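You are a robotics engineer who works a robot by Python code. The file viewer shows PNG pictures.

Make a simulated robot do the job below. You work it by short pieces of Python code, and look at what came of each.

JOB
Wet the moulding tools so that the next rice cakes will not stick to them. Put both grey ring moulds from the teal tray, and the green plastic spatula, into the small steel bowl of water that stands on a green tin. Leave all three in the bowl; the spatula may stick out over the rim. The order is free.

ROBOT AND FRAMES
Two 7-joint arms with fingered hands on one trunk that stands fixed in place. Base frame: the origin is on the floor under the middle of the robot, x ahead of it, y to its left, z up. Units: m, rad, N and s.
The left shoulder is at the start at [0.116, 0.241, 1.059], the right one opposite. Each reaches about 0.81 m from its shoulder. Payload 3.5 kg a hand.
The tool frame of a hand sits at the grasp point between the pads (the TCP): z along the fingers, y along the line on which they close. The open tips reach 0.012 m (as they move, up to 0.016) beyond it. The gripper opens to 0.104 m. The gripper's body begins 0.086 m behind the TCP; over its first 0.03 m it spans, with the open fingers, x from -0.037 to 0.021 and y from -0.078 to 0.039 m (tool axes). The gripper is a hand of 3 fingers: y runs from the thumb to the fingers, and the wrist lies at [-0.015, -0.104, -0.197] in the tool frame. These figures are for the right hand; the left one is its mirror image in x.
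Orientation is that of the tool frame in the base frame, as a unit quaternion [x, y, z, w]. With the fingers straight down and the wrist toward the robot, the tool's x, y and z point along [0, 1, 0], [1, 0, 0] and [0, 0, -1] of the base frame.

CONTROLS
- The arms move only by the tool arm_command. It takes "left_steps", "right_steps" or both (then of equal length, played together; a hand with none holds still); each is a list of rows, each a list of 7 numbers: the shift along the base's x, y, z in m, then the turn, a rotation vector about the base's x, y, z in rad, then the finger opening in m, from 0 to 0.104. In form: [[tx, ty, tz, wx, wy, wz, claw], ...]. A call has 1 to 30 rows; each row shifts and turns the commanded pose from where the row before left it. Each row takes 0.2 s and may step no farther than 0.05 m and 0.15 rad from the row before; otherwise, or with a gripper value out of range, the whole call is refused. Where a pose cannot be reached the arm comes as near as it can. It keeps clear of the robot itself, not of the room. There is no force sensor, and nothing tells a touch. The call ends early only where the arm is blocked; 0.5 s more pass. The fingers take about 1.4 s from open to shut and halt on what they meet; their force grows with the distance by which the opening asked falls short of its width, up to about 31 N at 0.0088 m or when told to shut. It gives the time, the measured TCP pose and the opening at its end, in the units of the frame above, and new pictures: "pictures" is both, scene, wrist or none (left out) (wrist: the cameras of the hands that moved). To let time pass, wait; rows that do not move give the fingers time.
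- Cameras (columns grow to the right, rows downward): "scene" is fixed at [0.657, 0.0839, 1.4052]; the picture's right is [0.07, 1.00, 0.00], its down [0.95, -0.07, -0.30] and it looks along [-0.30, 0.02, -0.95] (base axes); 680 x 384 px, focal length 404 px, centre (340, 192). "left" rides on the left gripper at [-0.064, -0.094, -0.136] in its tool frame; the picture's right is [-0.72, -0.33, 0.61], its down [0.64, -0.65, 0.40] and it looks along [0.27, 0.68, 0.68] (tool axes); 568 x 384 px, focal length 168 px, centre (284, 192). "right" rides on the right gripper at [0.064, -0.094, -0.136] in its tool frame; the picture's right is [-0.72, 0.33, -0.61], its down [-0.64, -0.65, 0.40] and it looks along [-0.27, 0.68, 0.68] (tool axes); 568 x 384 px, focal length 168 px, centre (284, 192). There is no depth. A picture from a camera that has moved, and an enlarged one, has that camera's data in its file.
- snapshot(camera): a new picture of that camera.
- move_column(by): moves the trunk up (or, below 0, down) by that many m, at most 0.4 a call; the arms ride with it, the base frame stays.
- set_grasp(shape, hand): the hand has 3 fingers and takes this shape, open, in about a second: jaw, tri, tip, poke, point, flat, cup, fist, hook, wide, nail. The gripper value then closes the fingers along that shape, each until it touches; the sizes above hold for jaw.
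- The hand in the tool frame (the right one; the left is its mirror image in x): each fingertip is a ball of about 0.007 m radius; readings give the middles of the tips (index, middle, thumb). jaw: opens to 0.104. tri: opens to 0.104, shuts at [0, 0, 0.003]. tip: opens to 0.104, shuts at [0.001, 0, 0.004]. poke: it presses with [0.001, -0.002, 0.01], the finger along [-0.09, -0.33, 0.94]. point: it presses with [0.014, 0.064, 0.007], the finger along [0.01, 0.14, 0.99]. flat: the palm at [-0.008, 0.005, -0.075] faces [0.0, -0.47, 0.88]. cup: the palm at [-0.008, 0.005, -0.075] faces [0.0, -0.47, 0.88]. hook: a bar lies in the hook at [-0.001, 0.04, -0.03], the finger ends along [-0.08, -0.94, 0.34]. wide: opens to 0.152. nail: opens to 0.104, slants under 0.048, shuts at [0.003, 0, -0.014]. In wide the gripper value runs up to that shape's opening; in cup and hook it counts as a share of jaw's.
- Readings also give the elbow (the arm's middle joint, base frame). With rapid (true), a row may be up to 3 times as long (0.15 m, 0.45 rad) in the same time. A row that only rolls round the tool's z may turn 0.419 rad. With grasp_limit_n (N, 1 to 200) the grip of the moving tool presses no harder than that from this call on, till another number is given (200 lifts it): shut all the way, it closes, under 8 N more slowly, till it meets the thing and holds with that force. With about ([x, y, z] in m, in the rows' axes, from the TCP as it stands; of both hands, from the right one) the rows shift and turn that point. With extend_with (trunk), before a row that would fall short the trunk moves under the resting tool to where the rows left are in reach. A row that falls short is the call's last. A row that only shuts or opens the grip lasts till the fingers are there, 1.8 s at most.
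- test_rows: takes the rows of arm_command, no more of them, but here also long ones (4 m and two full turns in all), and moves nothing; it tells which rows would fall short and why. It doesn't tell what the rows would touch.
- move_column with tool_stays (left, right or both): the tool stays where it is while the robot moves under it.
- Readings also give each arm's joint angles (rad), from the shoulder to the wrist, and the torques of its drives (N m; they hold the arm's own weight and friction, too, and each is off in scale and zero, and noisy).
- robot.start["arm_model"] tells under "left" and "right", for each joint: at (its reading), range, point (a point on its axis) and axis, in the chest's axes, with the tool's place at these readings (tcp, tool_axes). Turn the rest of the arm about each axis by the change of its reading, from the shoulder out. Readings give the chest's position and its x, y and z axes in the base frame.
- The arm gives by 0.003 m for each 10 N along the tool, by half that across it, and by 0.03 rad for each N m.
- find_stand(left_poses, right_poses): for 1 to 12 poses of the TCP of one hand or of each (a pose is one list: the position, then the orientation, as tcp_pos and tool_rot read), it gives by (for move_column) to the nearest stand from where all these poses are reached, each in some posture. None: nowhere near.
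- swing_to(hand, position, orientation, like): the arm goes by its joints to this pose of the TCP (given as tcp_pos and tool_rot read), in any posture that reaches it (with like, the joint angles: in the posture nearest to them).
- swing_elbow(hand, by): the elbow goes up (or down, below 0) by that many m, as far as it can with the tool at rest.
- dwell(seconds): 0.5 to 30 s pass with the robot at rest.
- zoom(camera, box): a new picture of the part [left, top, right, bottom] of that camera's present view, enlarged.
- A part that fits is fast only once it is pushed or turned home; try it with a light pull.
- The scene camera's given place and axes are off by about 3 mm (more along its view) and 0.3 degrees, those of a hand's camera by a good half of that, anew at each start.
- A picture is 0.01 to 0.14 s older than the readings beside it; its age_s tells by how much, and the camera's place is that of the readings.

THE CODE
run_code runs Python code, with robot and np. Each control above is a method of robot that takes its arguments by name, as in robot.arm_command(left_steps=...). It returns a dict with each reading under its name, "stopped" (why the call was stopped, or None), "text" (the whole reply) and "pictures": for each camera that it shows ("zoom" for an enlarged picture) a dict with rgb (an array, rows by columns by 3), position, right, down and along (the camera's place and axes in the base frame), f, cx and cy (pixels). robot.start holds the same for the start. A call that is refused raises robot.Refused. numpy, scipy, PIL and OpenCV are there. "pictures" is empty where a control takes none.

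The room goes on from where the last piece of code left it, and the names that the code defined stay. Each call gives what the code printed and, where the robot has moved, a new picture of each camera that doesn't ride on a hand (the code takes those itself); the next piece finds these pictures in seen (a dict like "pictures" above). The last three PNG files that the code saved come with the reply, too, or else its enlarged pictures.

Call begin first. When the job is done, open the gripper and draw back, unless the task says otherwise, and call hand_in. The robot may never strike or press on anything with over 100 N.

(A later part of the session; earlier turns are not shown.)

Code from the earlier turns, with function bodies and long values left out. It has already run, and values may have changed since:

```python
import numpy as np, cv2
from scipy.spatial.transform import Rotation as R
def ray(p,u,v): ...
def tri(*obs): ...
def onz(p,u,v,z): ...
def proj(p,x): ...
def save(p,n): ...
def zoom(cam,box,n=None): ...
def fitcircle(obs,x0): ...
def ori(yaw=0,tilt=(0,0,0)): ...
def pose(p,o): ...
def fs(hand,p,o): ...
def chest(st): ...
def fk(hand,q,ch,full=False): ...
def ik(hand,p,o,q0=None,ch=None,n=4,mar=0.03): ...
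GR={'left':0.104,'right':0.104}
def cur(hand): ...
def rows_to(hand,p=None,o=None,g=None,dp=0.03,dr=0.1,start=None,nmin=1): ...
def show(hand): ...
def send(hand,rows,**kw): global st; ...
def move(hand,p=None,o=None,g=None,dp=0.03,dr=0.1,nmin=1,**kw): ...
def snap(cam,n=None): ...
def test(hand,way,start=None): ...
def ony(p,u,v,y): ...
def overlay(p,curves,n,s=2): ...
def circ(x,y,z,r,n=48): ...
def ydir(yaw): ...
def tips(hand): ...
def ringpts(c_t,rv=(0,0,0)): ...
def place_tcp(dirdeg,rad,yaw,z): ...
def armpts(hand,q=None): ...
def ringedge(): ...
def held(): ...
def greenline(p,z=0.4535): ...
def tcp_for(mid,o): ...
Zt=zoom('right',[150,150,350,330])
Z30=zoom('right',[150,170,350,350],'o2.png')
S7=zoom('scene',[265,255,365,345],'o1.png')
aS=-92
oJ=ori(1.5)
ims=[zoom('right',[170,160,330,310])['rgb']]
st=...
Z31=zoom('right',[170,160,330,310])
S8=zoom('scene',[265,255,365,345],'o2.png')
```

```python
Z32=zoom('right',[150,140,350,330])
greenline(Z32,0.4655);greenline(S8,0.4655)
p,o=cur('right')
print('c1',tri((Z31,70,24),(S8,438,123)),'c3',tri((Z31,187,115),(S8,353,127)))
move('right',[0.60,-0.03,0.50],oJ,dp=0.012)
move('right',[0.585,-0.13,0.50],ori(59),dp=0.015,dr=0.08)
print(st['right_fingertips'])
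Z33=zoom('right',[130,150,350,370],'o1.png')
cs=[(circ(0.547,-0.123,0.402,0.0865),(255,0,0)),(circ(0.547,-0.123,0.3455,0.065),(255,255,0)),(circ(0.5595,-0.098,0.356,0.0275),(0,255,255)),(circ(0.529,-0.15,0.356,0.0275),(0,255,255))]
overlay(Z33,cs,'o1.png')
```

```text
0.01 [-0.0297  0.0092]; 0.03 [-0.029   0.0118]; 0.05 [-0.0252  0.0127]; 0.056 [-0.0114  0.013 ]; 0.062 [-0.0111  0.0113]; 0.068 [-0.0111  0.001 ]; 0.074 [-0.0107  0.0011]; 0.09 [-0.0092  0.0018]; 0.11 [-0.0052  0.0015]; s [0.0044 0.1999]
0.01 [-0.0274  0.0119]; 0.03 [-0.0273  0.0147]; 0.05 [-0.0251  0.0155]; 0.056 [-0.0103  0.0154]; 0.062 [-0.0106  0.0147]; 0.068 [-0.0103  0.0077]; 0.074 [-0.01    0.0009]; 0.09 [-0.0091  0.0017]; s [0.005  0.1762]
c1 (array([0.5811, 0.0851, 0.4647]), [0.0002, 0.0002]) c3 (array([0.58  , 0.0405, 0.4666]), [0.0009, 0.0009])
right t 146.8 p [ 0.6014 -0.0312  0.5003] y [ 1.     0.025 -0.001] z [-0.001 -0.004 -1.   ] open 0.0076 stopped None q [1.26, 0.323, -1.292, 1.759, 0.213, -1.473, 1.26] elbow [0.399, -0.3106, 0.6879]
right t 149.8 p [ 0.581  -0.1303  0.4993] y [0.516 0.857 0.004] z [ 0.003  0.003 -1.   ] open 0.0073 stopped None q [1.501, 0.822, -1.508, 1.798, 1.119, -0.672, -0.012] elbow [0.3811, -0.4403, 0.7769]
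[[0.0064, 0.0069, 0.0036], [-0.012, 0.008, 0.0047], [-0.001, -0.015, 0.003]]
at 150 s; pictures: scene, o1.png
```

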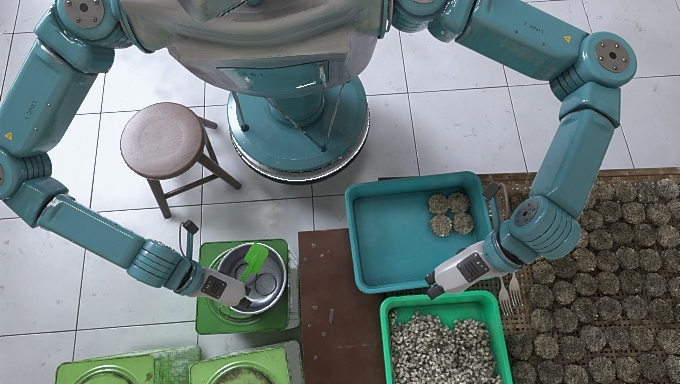

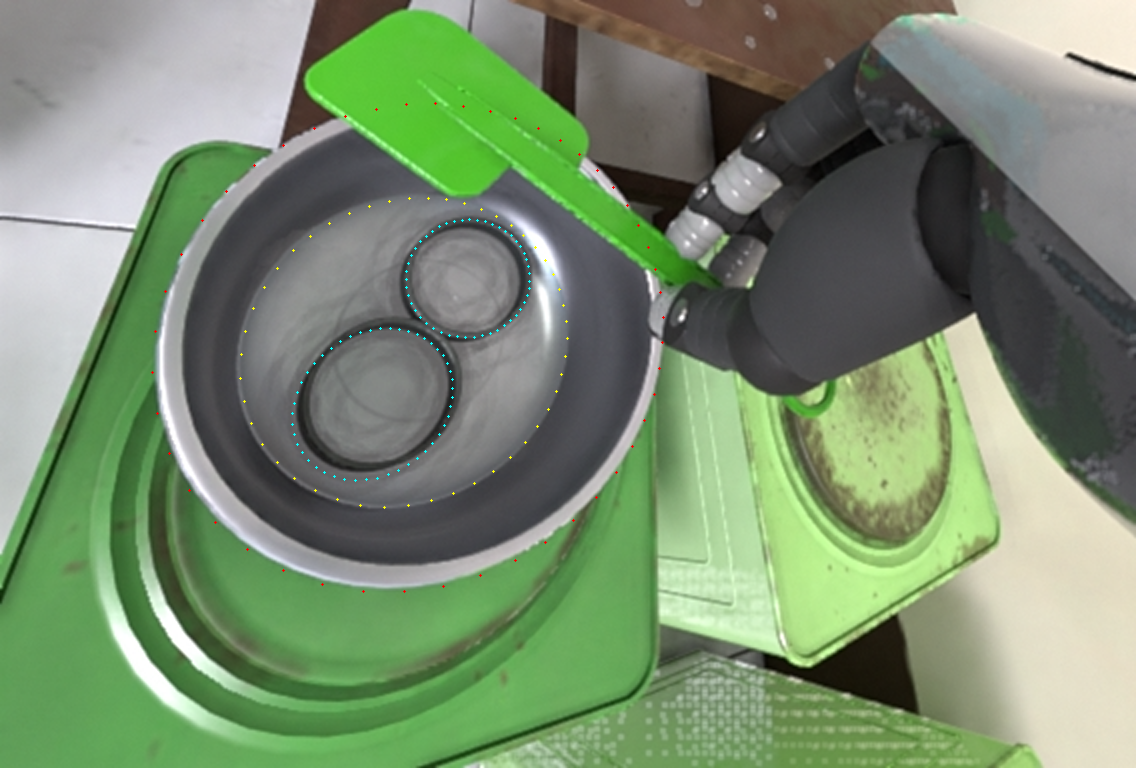

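```python
tip_t=np.array([0.1063,-0.0044,0.004]);ring_t=np.array([-0.0516,-0.0044,0.002])
Cb=np.array([0.547,-0.1225,0]);hd=ydir(-30)
def spat_pose(along,z,tilt):
    o=R.from_rotvec(np.radians(tilt)*np.cross(hd,[0,0,1]))*ori(60)
    return Cb+along*hd+[0,0,z]-o.apply(tip_t),o
p1,o1=spat_pose(-0.056,0.43,27);p2,o2=spat_pose(-0.059,0.343,24)
print(p1,p2)
test('right',[(p1,o1),(p2,o2)])
move('right',p1,o1,dp=0.012,dr=0.06)
move('right',*spat_pose(-0.058,0.362,27),dp=0.012)
print(st['right_fingertips'])
def spat_pts():
    p,o=cur('right');return p+o.apply(np.array([tip_t,ring_t]))
print(spat_pts().round(4))
Z34=zoom('right',[120,130,340,330]);overlay(Z34,cs[:2]+[(spat_pts(),(255,0,255))],'o1.png')
L2=snap('left');c=proj(L2,[0.547,-0.123,0.38]);print(c)
Z35=zoom('left',[c[0]-35,max(0,c[1]-30),c[0]+35,max(0,c[1]-30)+55],'o2.png')
S9=zoom('scene',[205,232,300,325],'o3.png')
```

```text
[ 0.58115463 -0.1371385   0.48182322] [ 0.58079515 -0.13693096  0.38989029]
6 every row is in reach
right fingertips at the last pose, as now bent (base frame): [[0.583, -0.127, 0.384], [0.598, -0.134, 0.391], [0.577, -0.149, 0.388]]
right t 151.9 p [ 0.5824 -0.1358  0.4825] y [ 0.502  0.865 -0.007] z [ 0.385 -0.23  -0.894] open 0.0076 stopped None q [1.297, 0.791, -1.48, 1.986, 0.23, -0.867, 0.335] elbow [0.3595, -0.4342, 0.7363]
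right t 153.5 p [ 0.5783 -0.136   0.4136] y [ 0.499  0.866 -0.002] z [ 0.395 -0.23  -0.889] open 0.0076 stopped None q [1.155, 0.717, -1.47, 1.791, 0.061, -0.73, 0.38] elbow [0.3413, -0.4189, 0.7048]
[[0.0064, 0.0069, 0.0036], [-0.0108, 0.0087, 0.0033], [-0.0005, -0.0153, 0.0034]]
[[ 0.4957 -0.0936  0.3614]
 [ 0.6167 -0.1631  0.4354]]
[363.31525287 120.34963481]
at 153 s; pictures: scene, o1.png, o2.png, o3.png
```

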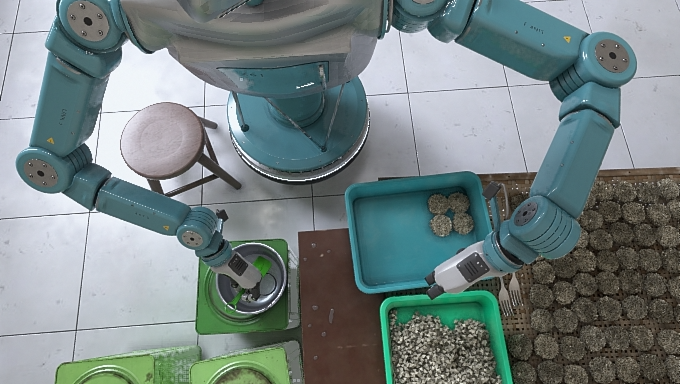

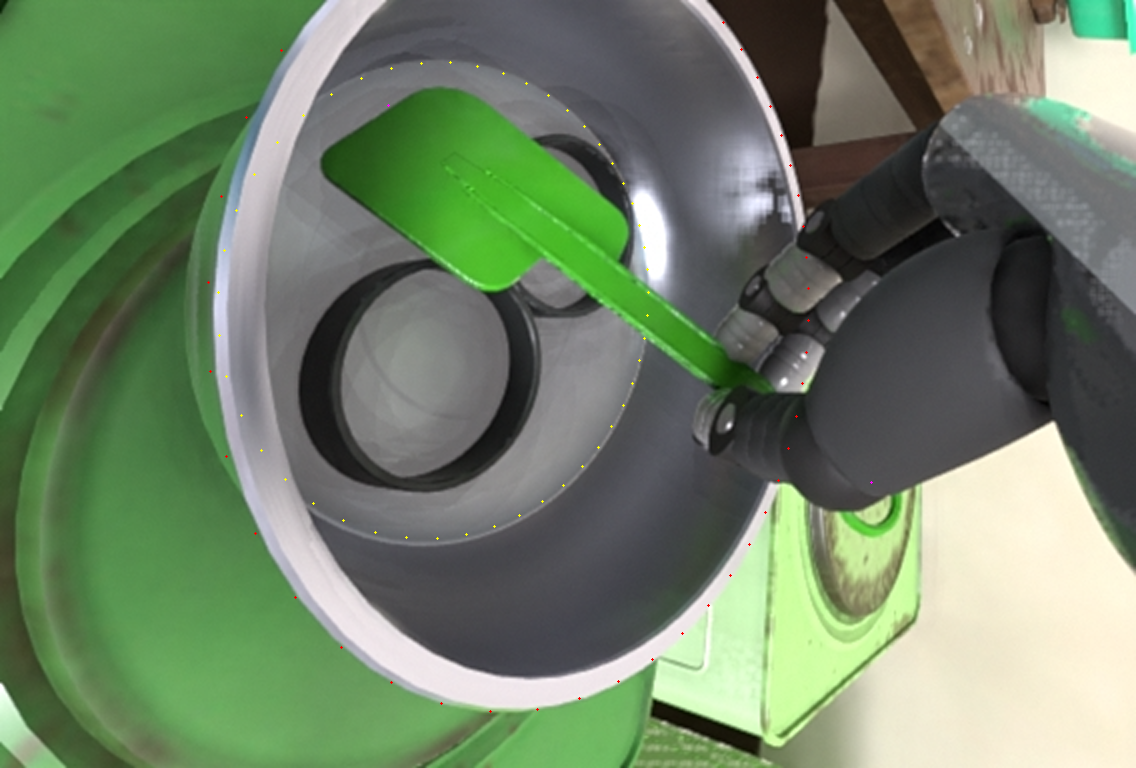

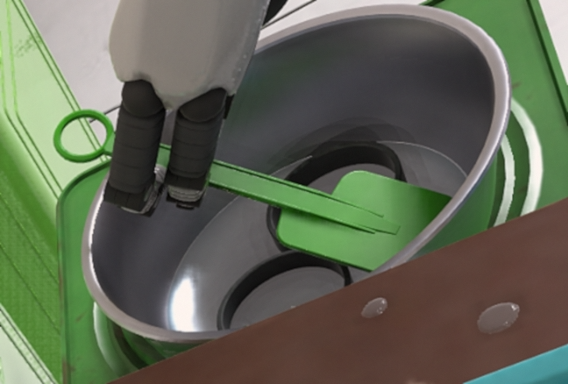

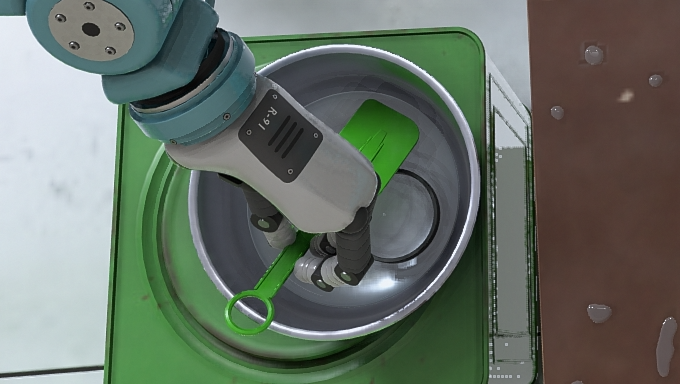

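```python
print('corners',tri((Z34,162,81),(S9,366,101)),tri((Z34,222,44),(S9,418,129)))
print('ring',tri((Z35,83,135),(S9,250,312)))
move('right',*spat_pose(-0.058,0.349,26),dp=0.005,dr=0.02)
print(spat_pts().round(4),st['right_fingertips'])
ims=[zoom('right',[150,130,330,290])['rgb']]
move('right',*spat_pose(-0.058,0.344,24.5),dp=0.003,dr=0.01)
print(spat_pts().round(4),st['right_fingertips'])
ims.append(zoom('right',[150,130,330,290])['rgb'])
save(np.hstack(ims),'o1.png')
Z35=zoom('left',[c[0]-35,max(0,c[1]-30),c[0]+35,max(0,c[1]-30)+55],'o2.png')
S9=zoom('scene',[205,232,300,325],'o3.png')
```

```text
corners (array([ 0.4882, -0.1128,  0.3622]), [0.0011, 0.0011]) (array([ 0.5082, -0.0819,  0.3592]), [0.0003, 0.0003])
ring (array([ 0.6143, -0.1661,  0.4349]), [0.0003, 0.0003])
right t 154.4 p [ 0.5824 -0.1383  0.3997] y [0.498 0.867 0.006] z [ 0.383 -0.213 -0.899] open 0.0076 stopped None q [1.143, 0.702, -1.468, 1.721, 0.066, -0.661, 0.382] elbow [0.3424, -0.412, 0.7027]
[[ 0.4991 -0.0951  0.3495]
 [ 0.6211 -0.1658  0.4205]] [[0.0064, 0.0069, 0.0036], [-0.0108, 0.0087, 0.0033], [-0.0005, -0.0153, 0.0034]]
right t 155.6 p [ 0.5815 -0.1346  0.3919] y [ 0.499  0.866 -0.002] z [ 0.366 -0.213 -0.906] open 0.0077 stopped None q [1.147, 0.688, -1.473, 1.693, 0.089, -0.648, 0.374] elbow [0.3416, -0.4091, 0.7009]
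[[ 0.4973 -0.0913  0.3433]
 [ 0.6206 -0.1621  0.4119]] [[0.0064, 0.0069, 0.0036], [-0.0108, 0.0069, 0.0035], [-0.0005, -0.0153, 0.0034]]
at 156 s; pictures: scene, o1.png, o2.png, o3.png
```

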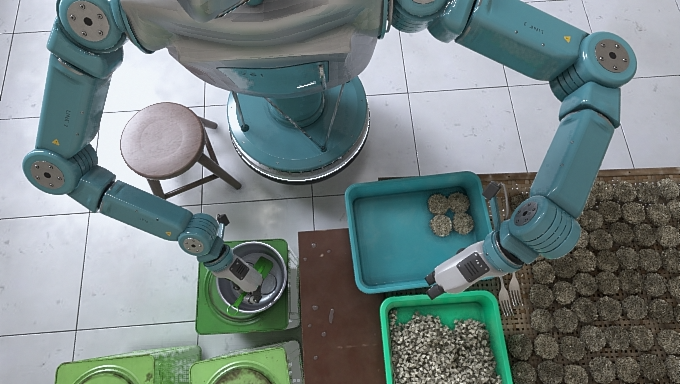

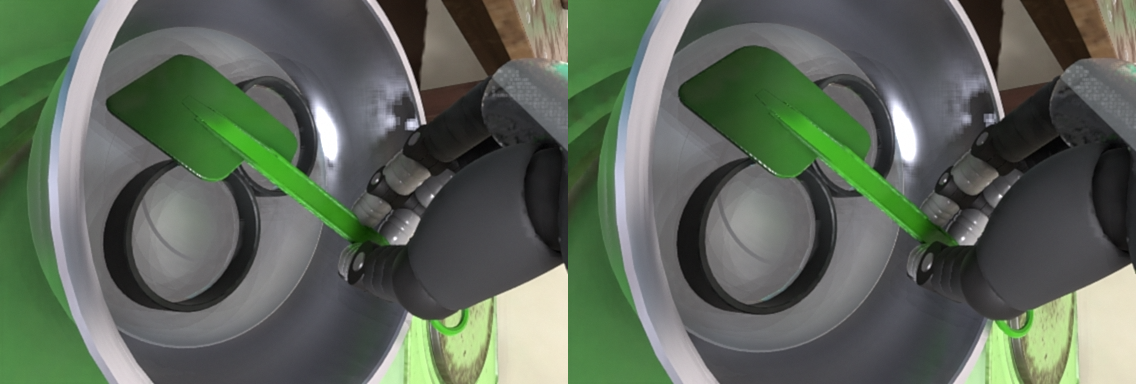

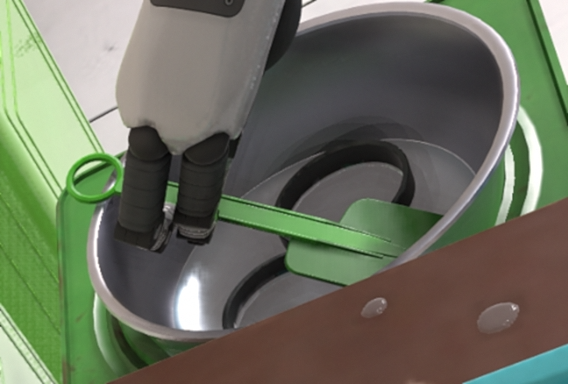

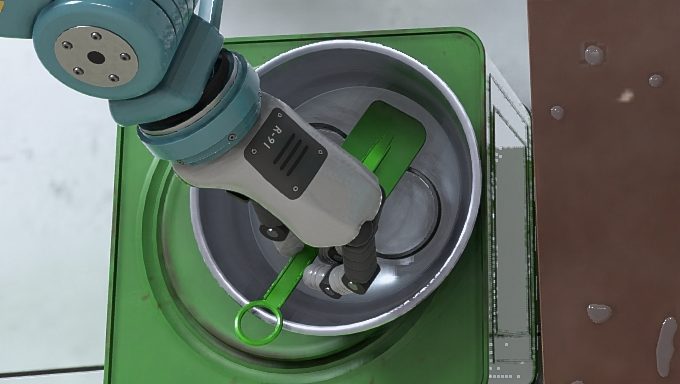

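```python
Z36=zoom('right',[150,130,330,290])
print('corners',tri((Z36,112,92),(S9,376,101)),tri((Z36,184,46),(S9,426,132)))
print('ring',tri((Z35,94,178),(S9,258,322)))
print('rim',fitcircle([(S9,[(190,196),(482,182),(342,40),(337,336)])],[0.546,-0.12,0.402,0.0865]))
cs=[(circ(0.5445,-0.1225,0.402,0.0865),(255,0,0)),(circ(0.5445,-0.1225,0.3455,0.065),(255,255,0)),(circ(0.557,-0.098,0.356,0.0275),(0,255,255)),(circ(0.5285,-0.147,0.356,0.0275),(0,255,255))]
overlay(Z36,cs+[(spat_pts(),(255,0,255))],'o1.png')
zoom('right',[165,140,245,215],'o2.png')
print(st['right_joint torques'])
```

```text
corners (array([ 0.4872, -0.1092,  0.3504]), [0.0005, 0.0005]) (array([ 0.5077, -0.0786,  0.3448]), [0.0011, 0.0011])
ring (array([ 0.6194, -0.168 ,  0.4091]), [0.0007, 0.0007])
rim (array([0.657 , 0.0838, 1.405 , 0.    ]), array([-0., -0., -0., -0.]))
[5.64, 1.46, 2.5, 2.81, 0.22, 0.44, 0.14]
at 156 s; pictures: o1.png, o2.png
```

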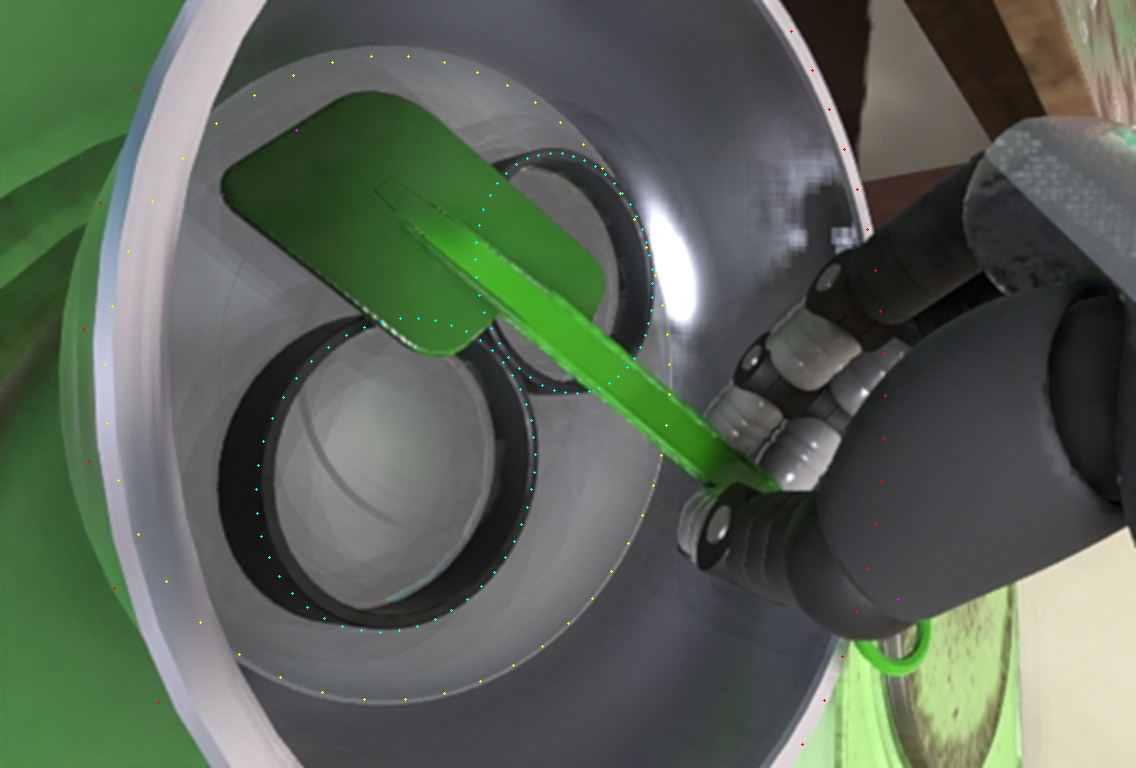

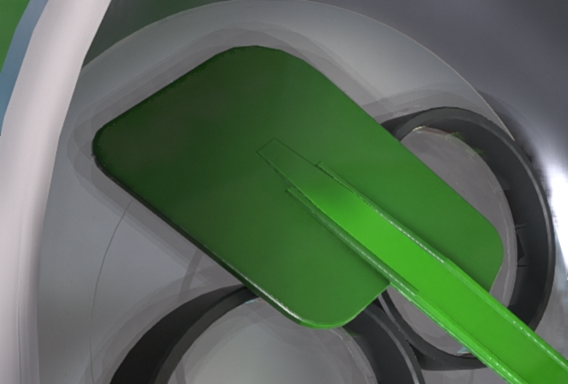

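```python
Cb=np.array([0.5445,-0.1225,0])
tip_t=np.array([0.1063,-0.003,0.0015])
way=[spat_pose(-0.054,0.362,27),spat_pose(-0.05,0.362,50),spat_pose(-0.05,0.345,50),spat_pose(-0.024,0.345,50)]
test('right',way)
for w in way[1:]:
    e,q=ik('right',*w,q0=np.array(st['right_joint angles']),ch=chest(st),n=1);print(e,q,armpts('right',q)[[3,5]].tolist(),(w[0]+w[1].apply([0.064,-0.094,-0.136])).round(3))
send('right',[[0,0,0.004,0,0,0,0.0]]*3)
move('right',*way[0],dp=0.005,dr=0.03)
print(st['right_fingertips'])
Z37=zoom('right',[150,130,330,290],'o1.png')
S10=zoom('scene',[205,232,300,325],'o3.png')
```

```text
6 every row is in reach
right fingertips at the last pose, as now bent (base frame): [[0.586, -0.136, 0.419], [0.594, -0.141, 0.433], [0.577, -0.157, 0.424]]
0.0 [ 0.98  0.66 -1.48  1.9  -0.52 -1.04  0.44] [[0.31, -0.403, 0.673], [0.387, -0.15, 0.581]] [ 0.388 -0.137  0.483]
0.0 [ 0.96  0.64 -1.49  1.84 -0.56 -1.    0.48] [[0.307, -0.398, 0.668], [0.384, -0.149, 0.564]] [ 0.388 -0.137  0.466]
0.0 [ 0.99  0.65 -1.46  1.8  -0.53 -0.93  0.47] [[0.314, -0.4, 0.673], [0.407, -0.159, 0.566]] [ 0.411 -0.15   0.466]
right t 156.6 p [ 0.5803 -0.1353  0.4031] y [ 0.503  0.865 -0.004] z [ 0.356 -0.211 -0.91 ] open 0.0077 stopped None q [1.187, 0.705, -1.506, 1.73, 0.119, -0.672, 0.387] elbow [0.3476, -0.4156, 0.7091]
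right t 157.4 p [ 0.5808 -0.1404  0.411 ] y [0.499 0.866 0.006] z [ 0.394 -0.221 -0.892] open 0.0071 stopped None q [1.166, 0.728, -1.487, 1.773, 0.056, -0.696, 0.4] elbow [0.3425, -0.4218, 0.7079]
[[0.0057, 0.0082, 0.0043], [-0.0108, 0.0079, 0.0043], [0.0013, -0.0137, 0.0023]]
at 157 s; pictures: scene, o1.png, o3.png
```

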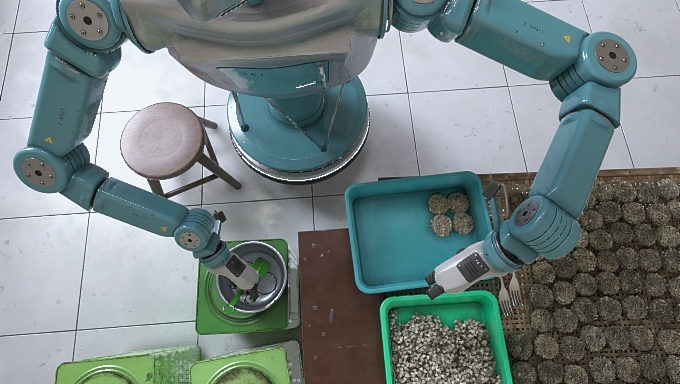

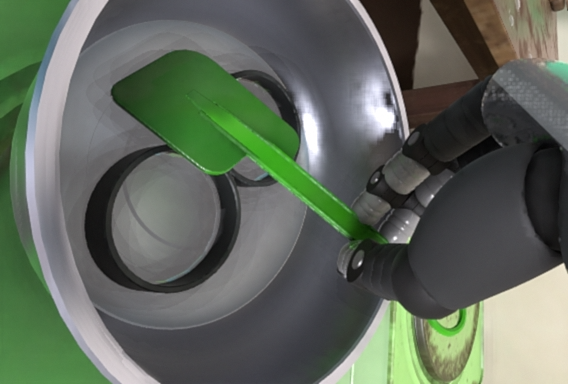

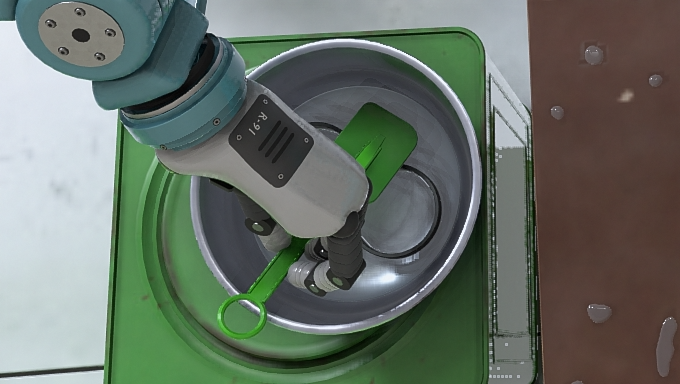

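```python
a,_=tri((Z37,113,92),(S10,368,102));b,_=tri((Z37,182,51),(S10,417,134));print(a,b)
p,o=cur('right');print(o.inv().apply(a-p).round(4),o.inv().apply(b-p).round(4))
def spat_path(a0,a1,n):
    rows=[];s=cur('right')
    for k in range(1,n+1):
        w=spat_pose(*(np.array(a0)+(np.array(a1)-np.array(a0))*k/n))
        rows+=rows_to('right',*w,start=s,dp=0.05,dr=0.15);s=w
    return send('right',rows)
tip_t=np.array([0.1063,-0.003,0.0025])
spat_path((-0.054,0.362,27),(-0.05,0.362,48),8)
spat_path((-0.05,0.362,48),(-0.05,0.346,48),4)
print(spat_pts().round(4),st['right_fingertips'])
Z38=zoom('right',[140,120,340,310],'o1.png')
S11=zoom('scene',[205,232,300,325],'o3.png')
```

```text
[ 0.4896 -0.1125  0.3613] [ 0.5106 -0.0831  0.3555]
[ 0.1053 -0.0217  0.0022] [0.1049 0.0142 0.0092]
right t 159.5 p [ 0.5629 -0.1291  0.4428] y [ 0.501  0.865 -0.001] z [ 0.643 -0.373 -0.669] open 0.0071 stopped None q [0.995, 0.668, -1.471, 1.908, -0.475, -1.011, 0.431] elbow [0.3139, -0.4047, 0.6738]
right t 160.6 p [ 0.5627 -0.1306  0.4281] y [ 0.501  0.865 -0.001] z [ 0.643 -0.373 -0.669] open 0.0071 stopped None q [0.97, 0.649, -1.471, 1.85, -0.513, -0.979, 0.461] elbow [0.3096, -0.4027, 0.6694]
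[[ 0.5013 -0.0985  0.3474]
 [ 0.5916 -0.1524  0.4651]] [[0.0057, 0.0082, 0.0043], [-0.0108, 0.0079, 0.0043], [0.0007, -0.0145, 0.0034]]
at 161 s; pictures: scene, o1.png, o3.png
```

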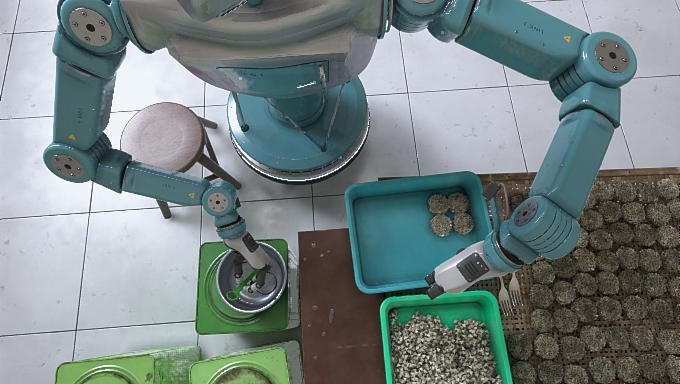

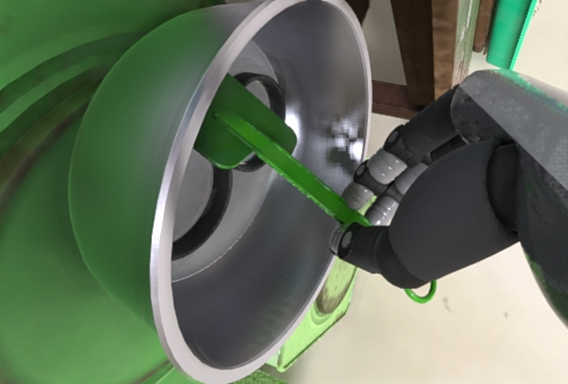

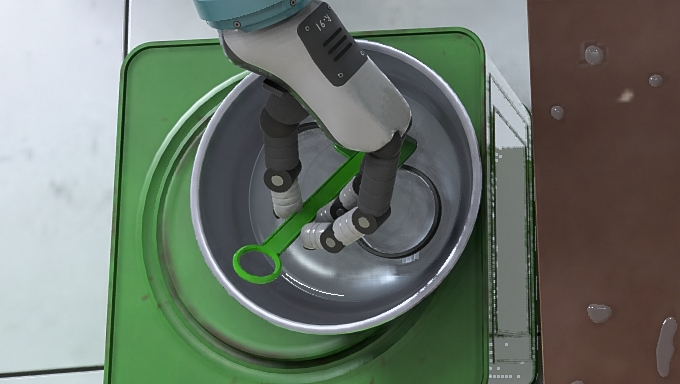

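```python
send('right',[list(0.003*hd)+[0,0,0,0.0]]*5)
print(spat_pts().round(4),st['right_fingertips'])
ims=[zoom('scene',[205,232,300,325])['rgb']];ims2=[zoom('right',[140,120,340,310])['rgb']]
send('right',[list(0.003*hd)+[0,0,0,0.0]]*3)
print(spat_pts().round(4),st['right_fingertips'])
ims.append(zoom('scene',[205,232,300,325])['rgb']);ims2.append(zoom('right',[140,120,340,310])['rgb'])
save(np.hstack(ims),'o1.png');save(np.hstack(ims2),'o2.png')
```

```text
right t 161.9 p [ 0.5759 -0.1362  0.4274] y [ 0.501  0.865 -0.001] z [ 0.643 -0.373 -0.669] open 0.0071 stopped None q [1.012, 0.658, -1.484, 1.822, -0.485, -0.946, 0.478] elbow [0.3156, -0.4006, 0.6767]
[[ 0.5145 -0.1041  0.3467]
 [ 0.6048 -0.158   0.4644]] [[0.0057, 0.0082, 0.0043], [-0.0108, 0.0079, 0.0043], [0.0007, -0.0145, 0.0034]]
right t 162.8 p [ 0.5833 -0.1405  0.4267] y [ 0.501  0.865 -0.001] z [ 0.643 -0.373 -0.669] open 0.0071 stopped None q [1.021, 0.663, -1.477, 1.808, -0.475, -0.925, 0.476] elbow [0.32, -0.4021, 0.6774]
[[ 0.5219 -0.1084  0.346 ]
 [ 0.6122 -0.1623  0.4637]] [[0.0057, 0.0082, 0.0043], [-0.0108, 0.0079, 0.0043], [0.0007, -0.0145, 0.0034]]
at 163 s; pictures: scene, o1.png, o2.png
```

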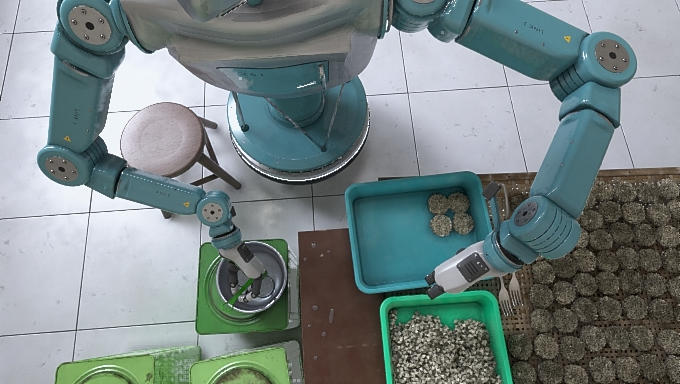

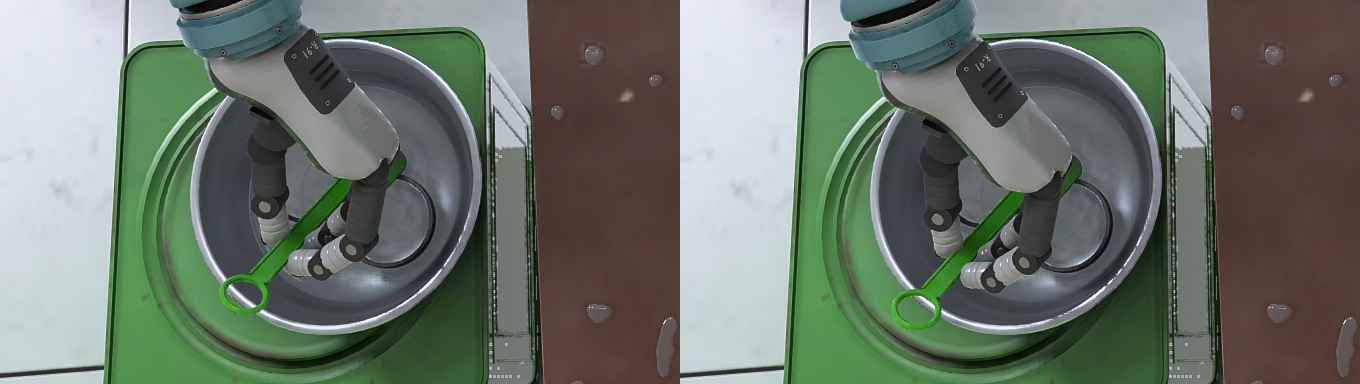

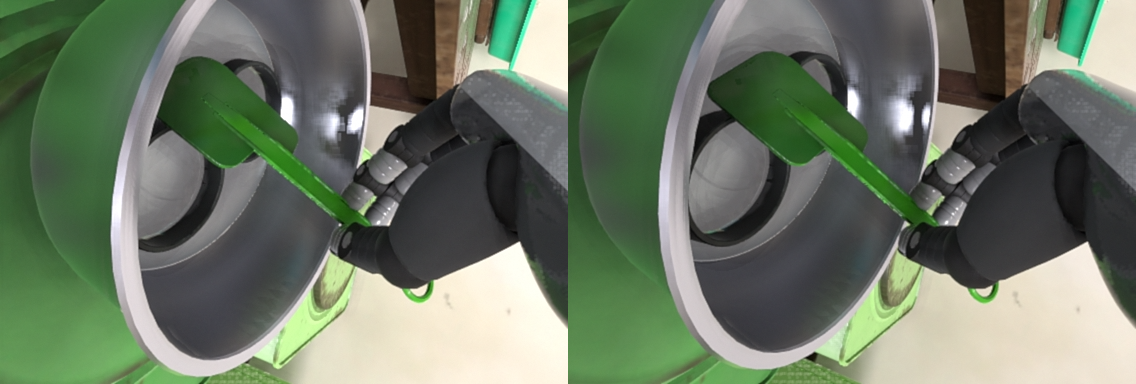

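```python
spat_path((-0.027,0.347,48),(-0.05,0.354,48),5)
spat_path((-0.05,0.354,48),(-0.053,0.354,27),8)
print(spat_pts().round(4),st['right_fingertips'])
Z39=zoom('right',[150,130,330,290]);
S12=zoom('scene',[205,232,300,325],'o3.png')
cs=[(circ(0.5455,-0.123,0.402,0.0865),(255,0,0)),(circ(0.5455,-0.123,0.3455,0.065),(255,255,0)),(circ(0.557,-0.098,0.356,0.0275),(0,255,255)),(circ(0.5285,-0.147,0.356,0.0275),(0,255,255))]
overlay(Z39,cs+[(spat_pts(),(255,0,255))],'o1.png')
```

```text
right t 164.3 p [ 0.5629 -0.1299  0.4358] y [ 0.501  0.865 -0.001] z [ 0.643 -0.373 -0.669] open 0.0071 stopped None q [0.991, 0.663, -1.48, 1.881, -0.492, -0.997, 0.454] elbow [0.3129, -0.4052, 0.6751]
right t 166.3 p [ 0.5811 -0.1411  0.4036] y [0.495 0.869 0.002] z [ 0.395 -0.223 -0.891] open 0.0071 stopped None q [1.148, 0.716, -1.48, 1.744, 0.04, -0.674, 0.393] elbow [0.3382, -0.4172, 0.702]
[[ 0.4983 -0.0973  0.3531]
 [ 0.6196 -0.1681  0.4252]] [[0.0057, 0.0082, 0.0043], [-0.0108, 0.0079, 0.0043], [0.0007, -0.0145, 0.0034]]
at 166 s; pictures: scene, o3.png, o1.png
```

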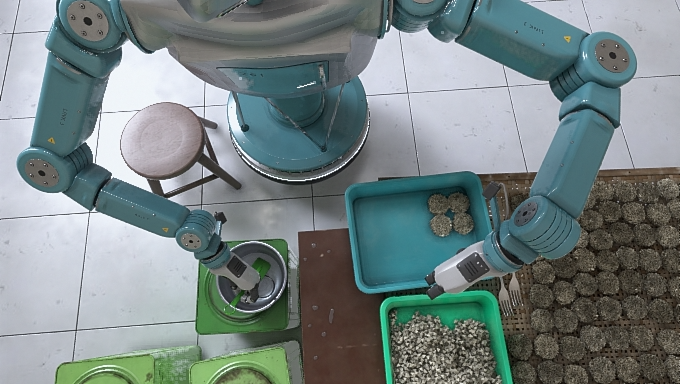

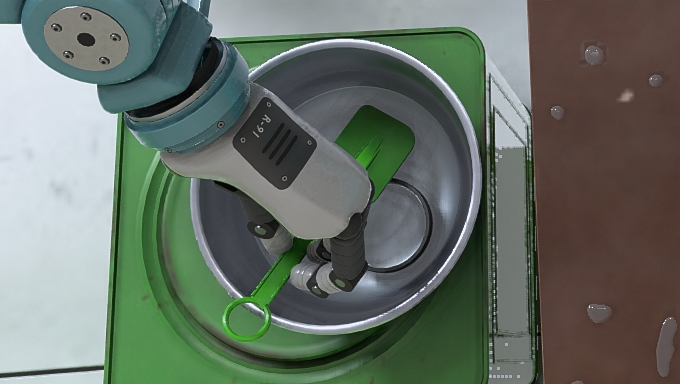

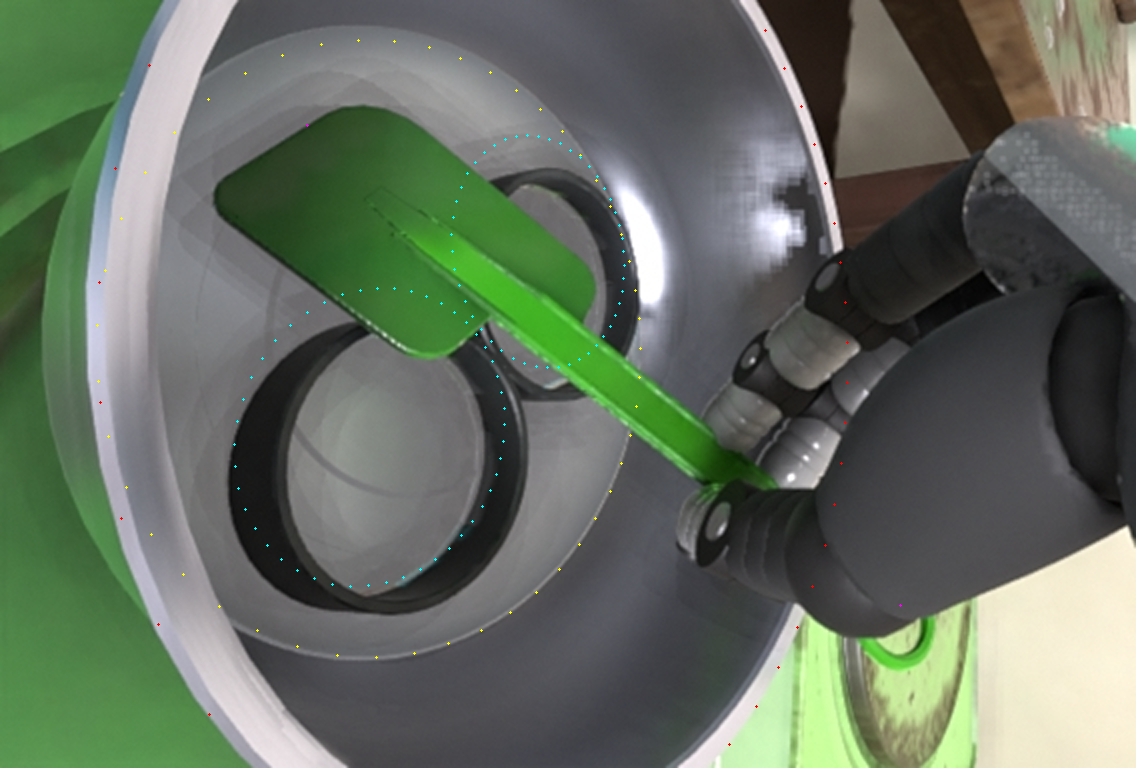

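```python
Cb=np.array([0.5445,-0.1215,0]);tip_t=np.array([0.1058,-0.0035,0.0045])
move('right',*spat_pose(-0.058,0.351,26),dp=0.003,dr=0.01)
print(spat_pts().round(4))
move('right',*spat_pose(-0.058,0.3445,25),dp=0.002,dr=0.006)
print(spat_pts().round(4),st['right_fingertips'])
Z40=zoom('right',[150,130,330,290],'o1.png')
S13=zoom('scene',[205,232,300,325],'o3.png')
Z41=zoom('left',[c[0]-35,max(0,c[1]-30),c[0]+35,max(0,c[1]-30)+55],'o2.png')
```

```text
right t 167.2 p [ 0.5759 -0.136   0.4018] y [ 0.501  0.865 -0.004] z [ 0.383 -0.226 -0.896] open 0.007 stopped None q [1.145, 0.703, -1.482, 1.744, 0.052, -0.695, 0.394] elbow [0.3408, -0.416, 0.7014]
[[ 0.4938 -0.0927  0.3507]
 [ 0.6145 -0.1633  0.423 ]]
right t 168.8 p [ 0.5786 -0.1359  0.3938] y [0.5   0.866 0.   ] z [ 0.361 -0.208 -0.909] open 0.0071 stopped None q [1.178, 0.7, -1.52, 1.709, 0.077, -0.649, 0.424] elbow [0.3461, -0.4125, 0.7026]
[[ 0.4952 -0.0918  0.3456]
 [ 0.6177 -0.1636  0.4135]] [[0.0057, 0.0082, 0.0043], [-0.0108, 0.0079, 0.0043], [0.0007, -0.0145, 0.0034]]
at 169 s; pictures: scene, o1.png, o3.png, o2.png
```

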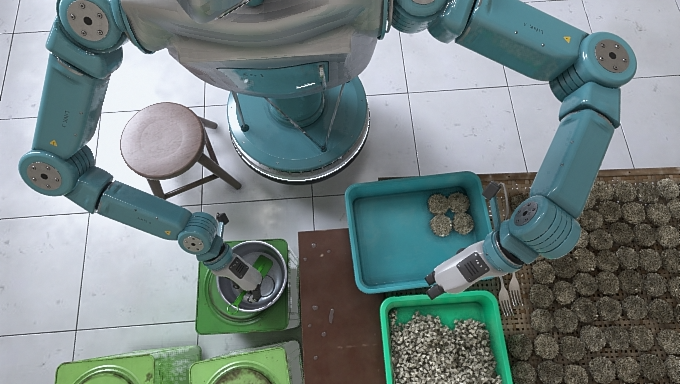

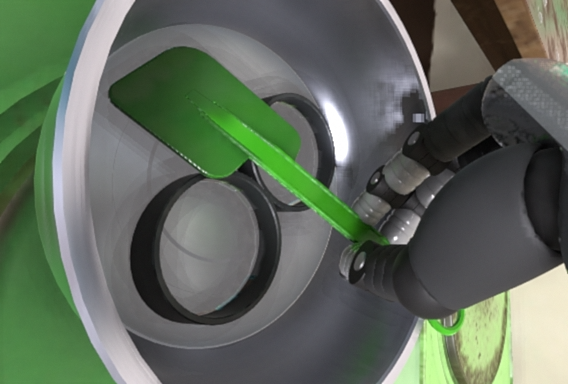

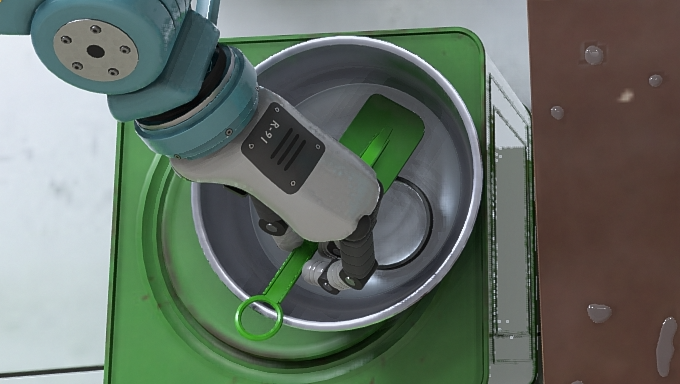

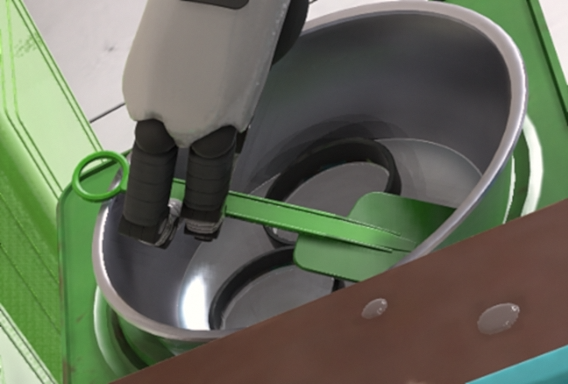

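```python
send('right',[list(0.002*hd+np.array([0,0,-0.001]))+[0,0,0,0.0]])
send('right',[[0,0,0,0,0,0,0.013],[0,0,0,0,0,0,0.022]])
print(st['right_fingertips'])
Z42=zoom('right',[150,130,330,290],'o1.png')
zt=cur('right')[1].apply([0,0,-1.0])
send('right',[list(0.006*zt)+[0,0,0,0.022]]*4)
send('right',[[0,0,0.015,0,0,0,0.022]]*4)
Z43=zoom('right',[140,150,320,310],'o2.png')
Z44=zoom('left',[c[0]-35,max(0,c[1]-30),c[0]+35,max(0,c[1]-30)+55],'o3.png')
```

```text
right t 169.2 p [ 0.579  -0.1362  0.3937] y [ 0.5    0.866 -0.001] z [ 0.357 -0.207 -0.911] open 0.0071 stopped None q [1.182, 0.7, -1.522, 1.707, 0.082, -0.646, 0.422] elbow [0.3461, -0.4125, 0.7026]
right t 170.6 p [ 0.5801 -0.139   0.3925] y [0.502 0.865 0.001] z [ 0.361 -0.209 -0.909] open 0.0213 stopped None q [1.18, 0.7, -1.522, 1.702, 0.08, -0.642, 0.422] elbow [0.3461, -0.4125, 0.7026]
[[0.0056, 0.0184, 0.0044], [-0.0109, 0.0181, 0.004], [0.0, -0.019, 0.0028]]
right t 171.7 p [ 0.5712 -0.1327  0.4137] y [0.502 0.865 0.001] z [ 0.361 -0.209 -0.909] open 0.0212 stopped None q [1.196, 0.728, -1.515, 1.805, 0.105, -0.717, 0.412] elbow [0.3458, -0.42, 0.7096]
right t 172.9 p [ 0.5711 -0.1328  0.4746] y [0.502 0.865 0.   ] z [ 0.359 -0.208 -0.91 ] open 0.0212 stopped None q [1.283, 0.801, -1.491, 1.997, 0.234, -0.85, 0.36] elbow [0.3531, -0.4346, 0.7366]
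at 173 s; pictures: scene, o1.png, o2.png, o3.png
```

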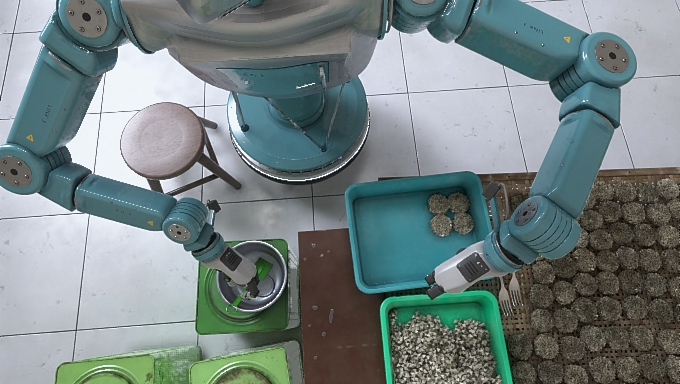

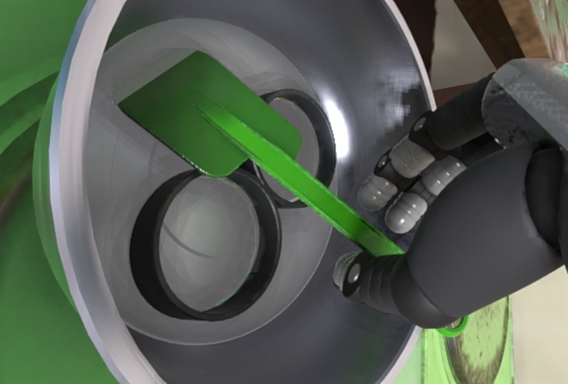

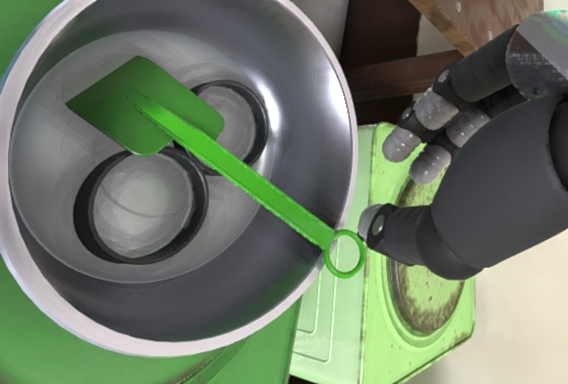

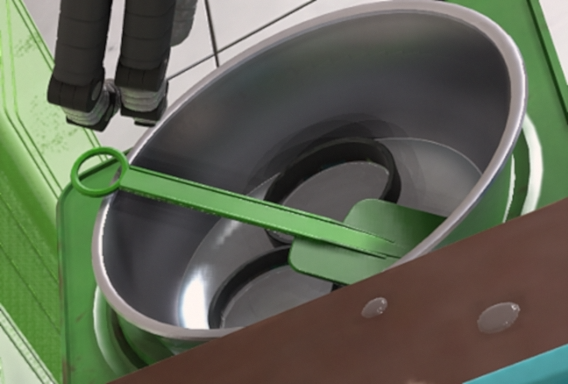

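```python
Z45=zoom('right',[145,165,225,235],'o1.png')
move('right',[0.55,-0.20,0.58],ori(60),dp=0.025,dr=0.08)
move('right',[0.54,-0.34,0.64],ori(70),dp=0.03,g=0.104,grasp_limit_n=200)
move('left',[0.55,0.33,0.70],ori(-55),dp=0.03,g=0.104)
Sa=zoom('scene',[205,232,300,325])
st=robot.dwell(seconds=5)
Sb=zoom('scene',[205,232,300,325])
print(np.abs(Sa['rgb'].astype(int)-Sb['rgb']).mean())
save(np.hstack([Sa['rgb'],Sb['rgb']]),'o2.png')
Rf=snap('right');c2=proj(Rf,[0.543,-0.122,0.37])
zoom('right',[c2[0]-40,c2[1]-35,c2[0]+40,c2[1]+35],'o3.png')
```

```text
right t 174.6 p [ 0.5518 -0.2004  0.5794] y [0.499 0.867 0.001] z [ 0.004 -0.001 -1.   ] open 0.0212 stopped None q [1.651, 1.134, -1.504, 2.053, 1.36, -0.738, -0.154] elbow [0.3306, -0.5024, 0.8385]
right t 176.1 p [ 0.5376 -0.34    0.6408] y [0.341 0.94  0.008] z [ 0.003  0.008 -1.   ] open 0.096 stopped None q [1.67, 1.435, -1.335, 1.869, 2.009, -1.012, -0.979] elbow [0.2552, -0.5355, 0.8744]
left t 177.4 p [0.5503 0.3276 0.7014] y [ 0.576 -0.817 -0.006] z [-0.004  0.005 -1.   ] open 0.0956 stopped None q [1.604, 1.45, -1.073, 1.995, 1.826, -1.052, -0.496] elbow [0.2497, 0.5391, 0.8828]
0.8032258476307189
at 184 s; pictures: scene, o1.png, o2.png, o3.png
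```

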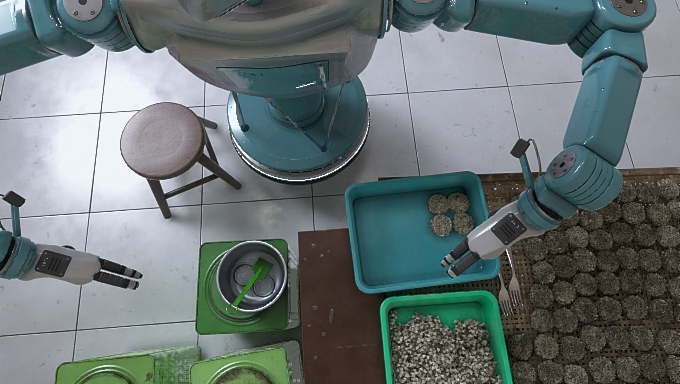

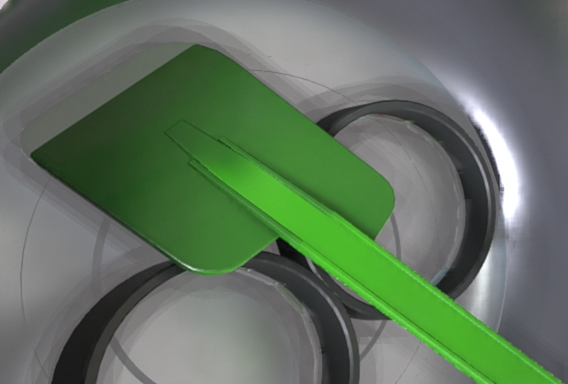

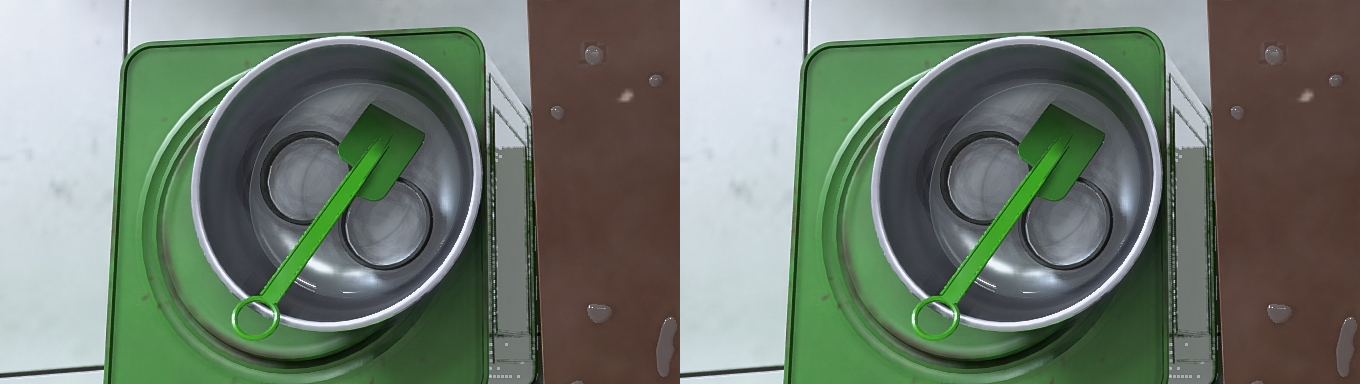

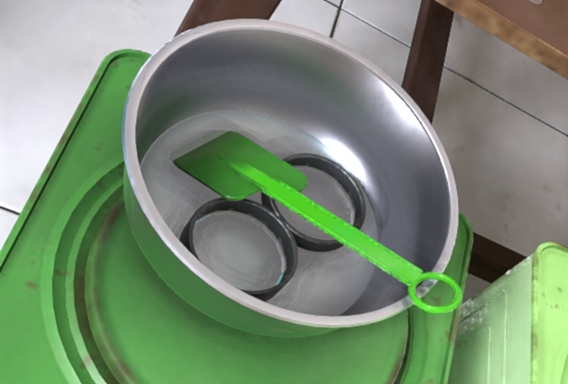

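Request:
hand_in()

```text
Handed in.
```

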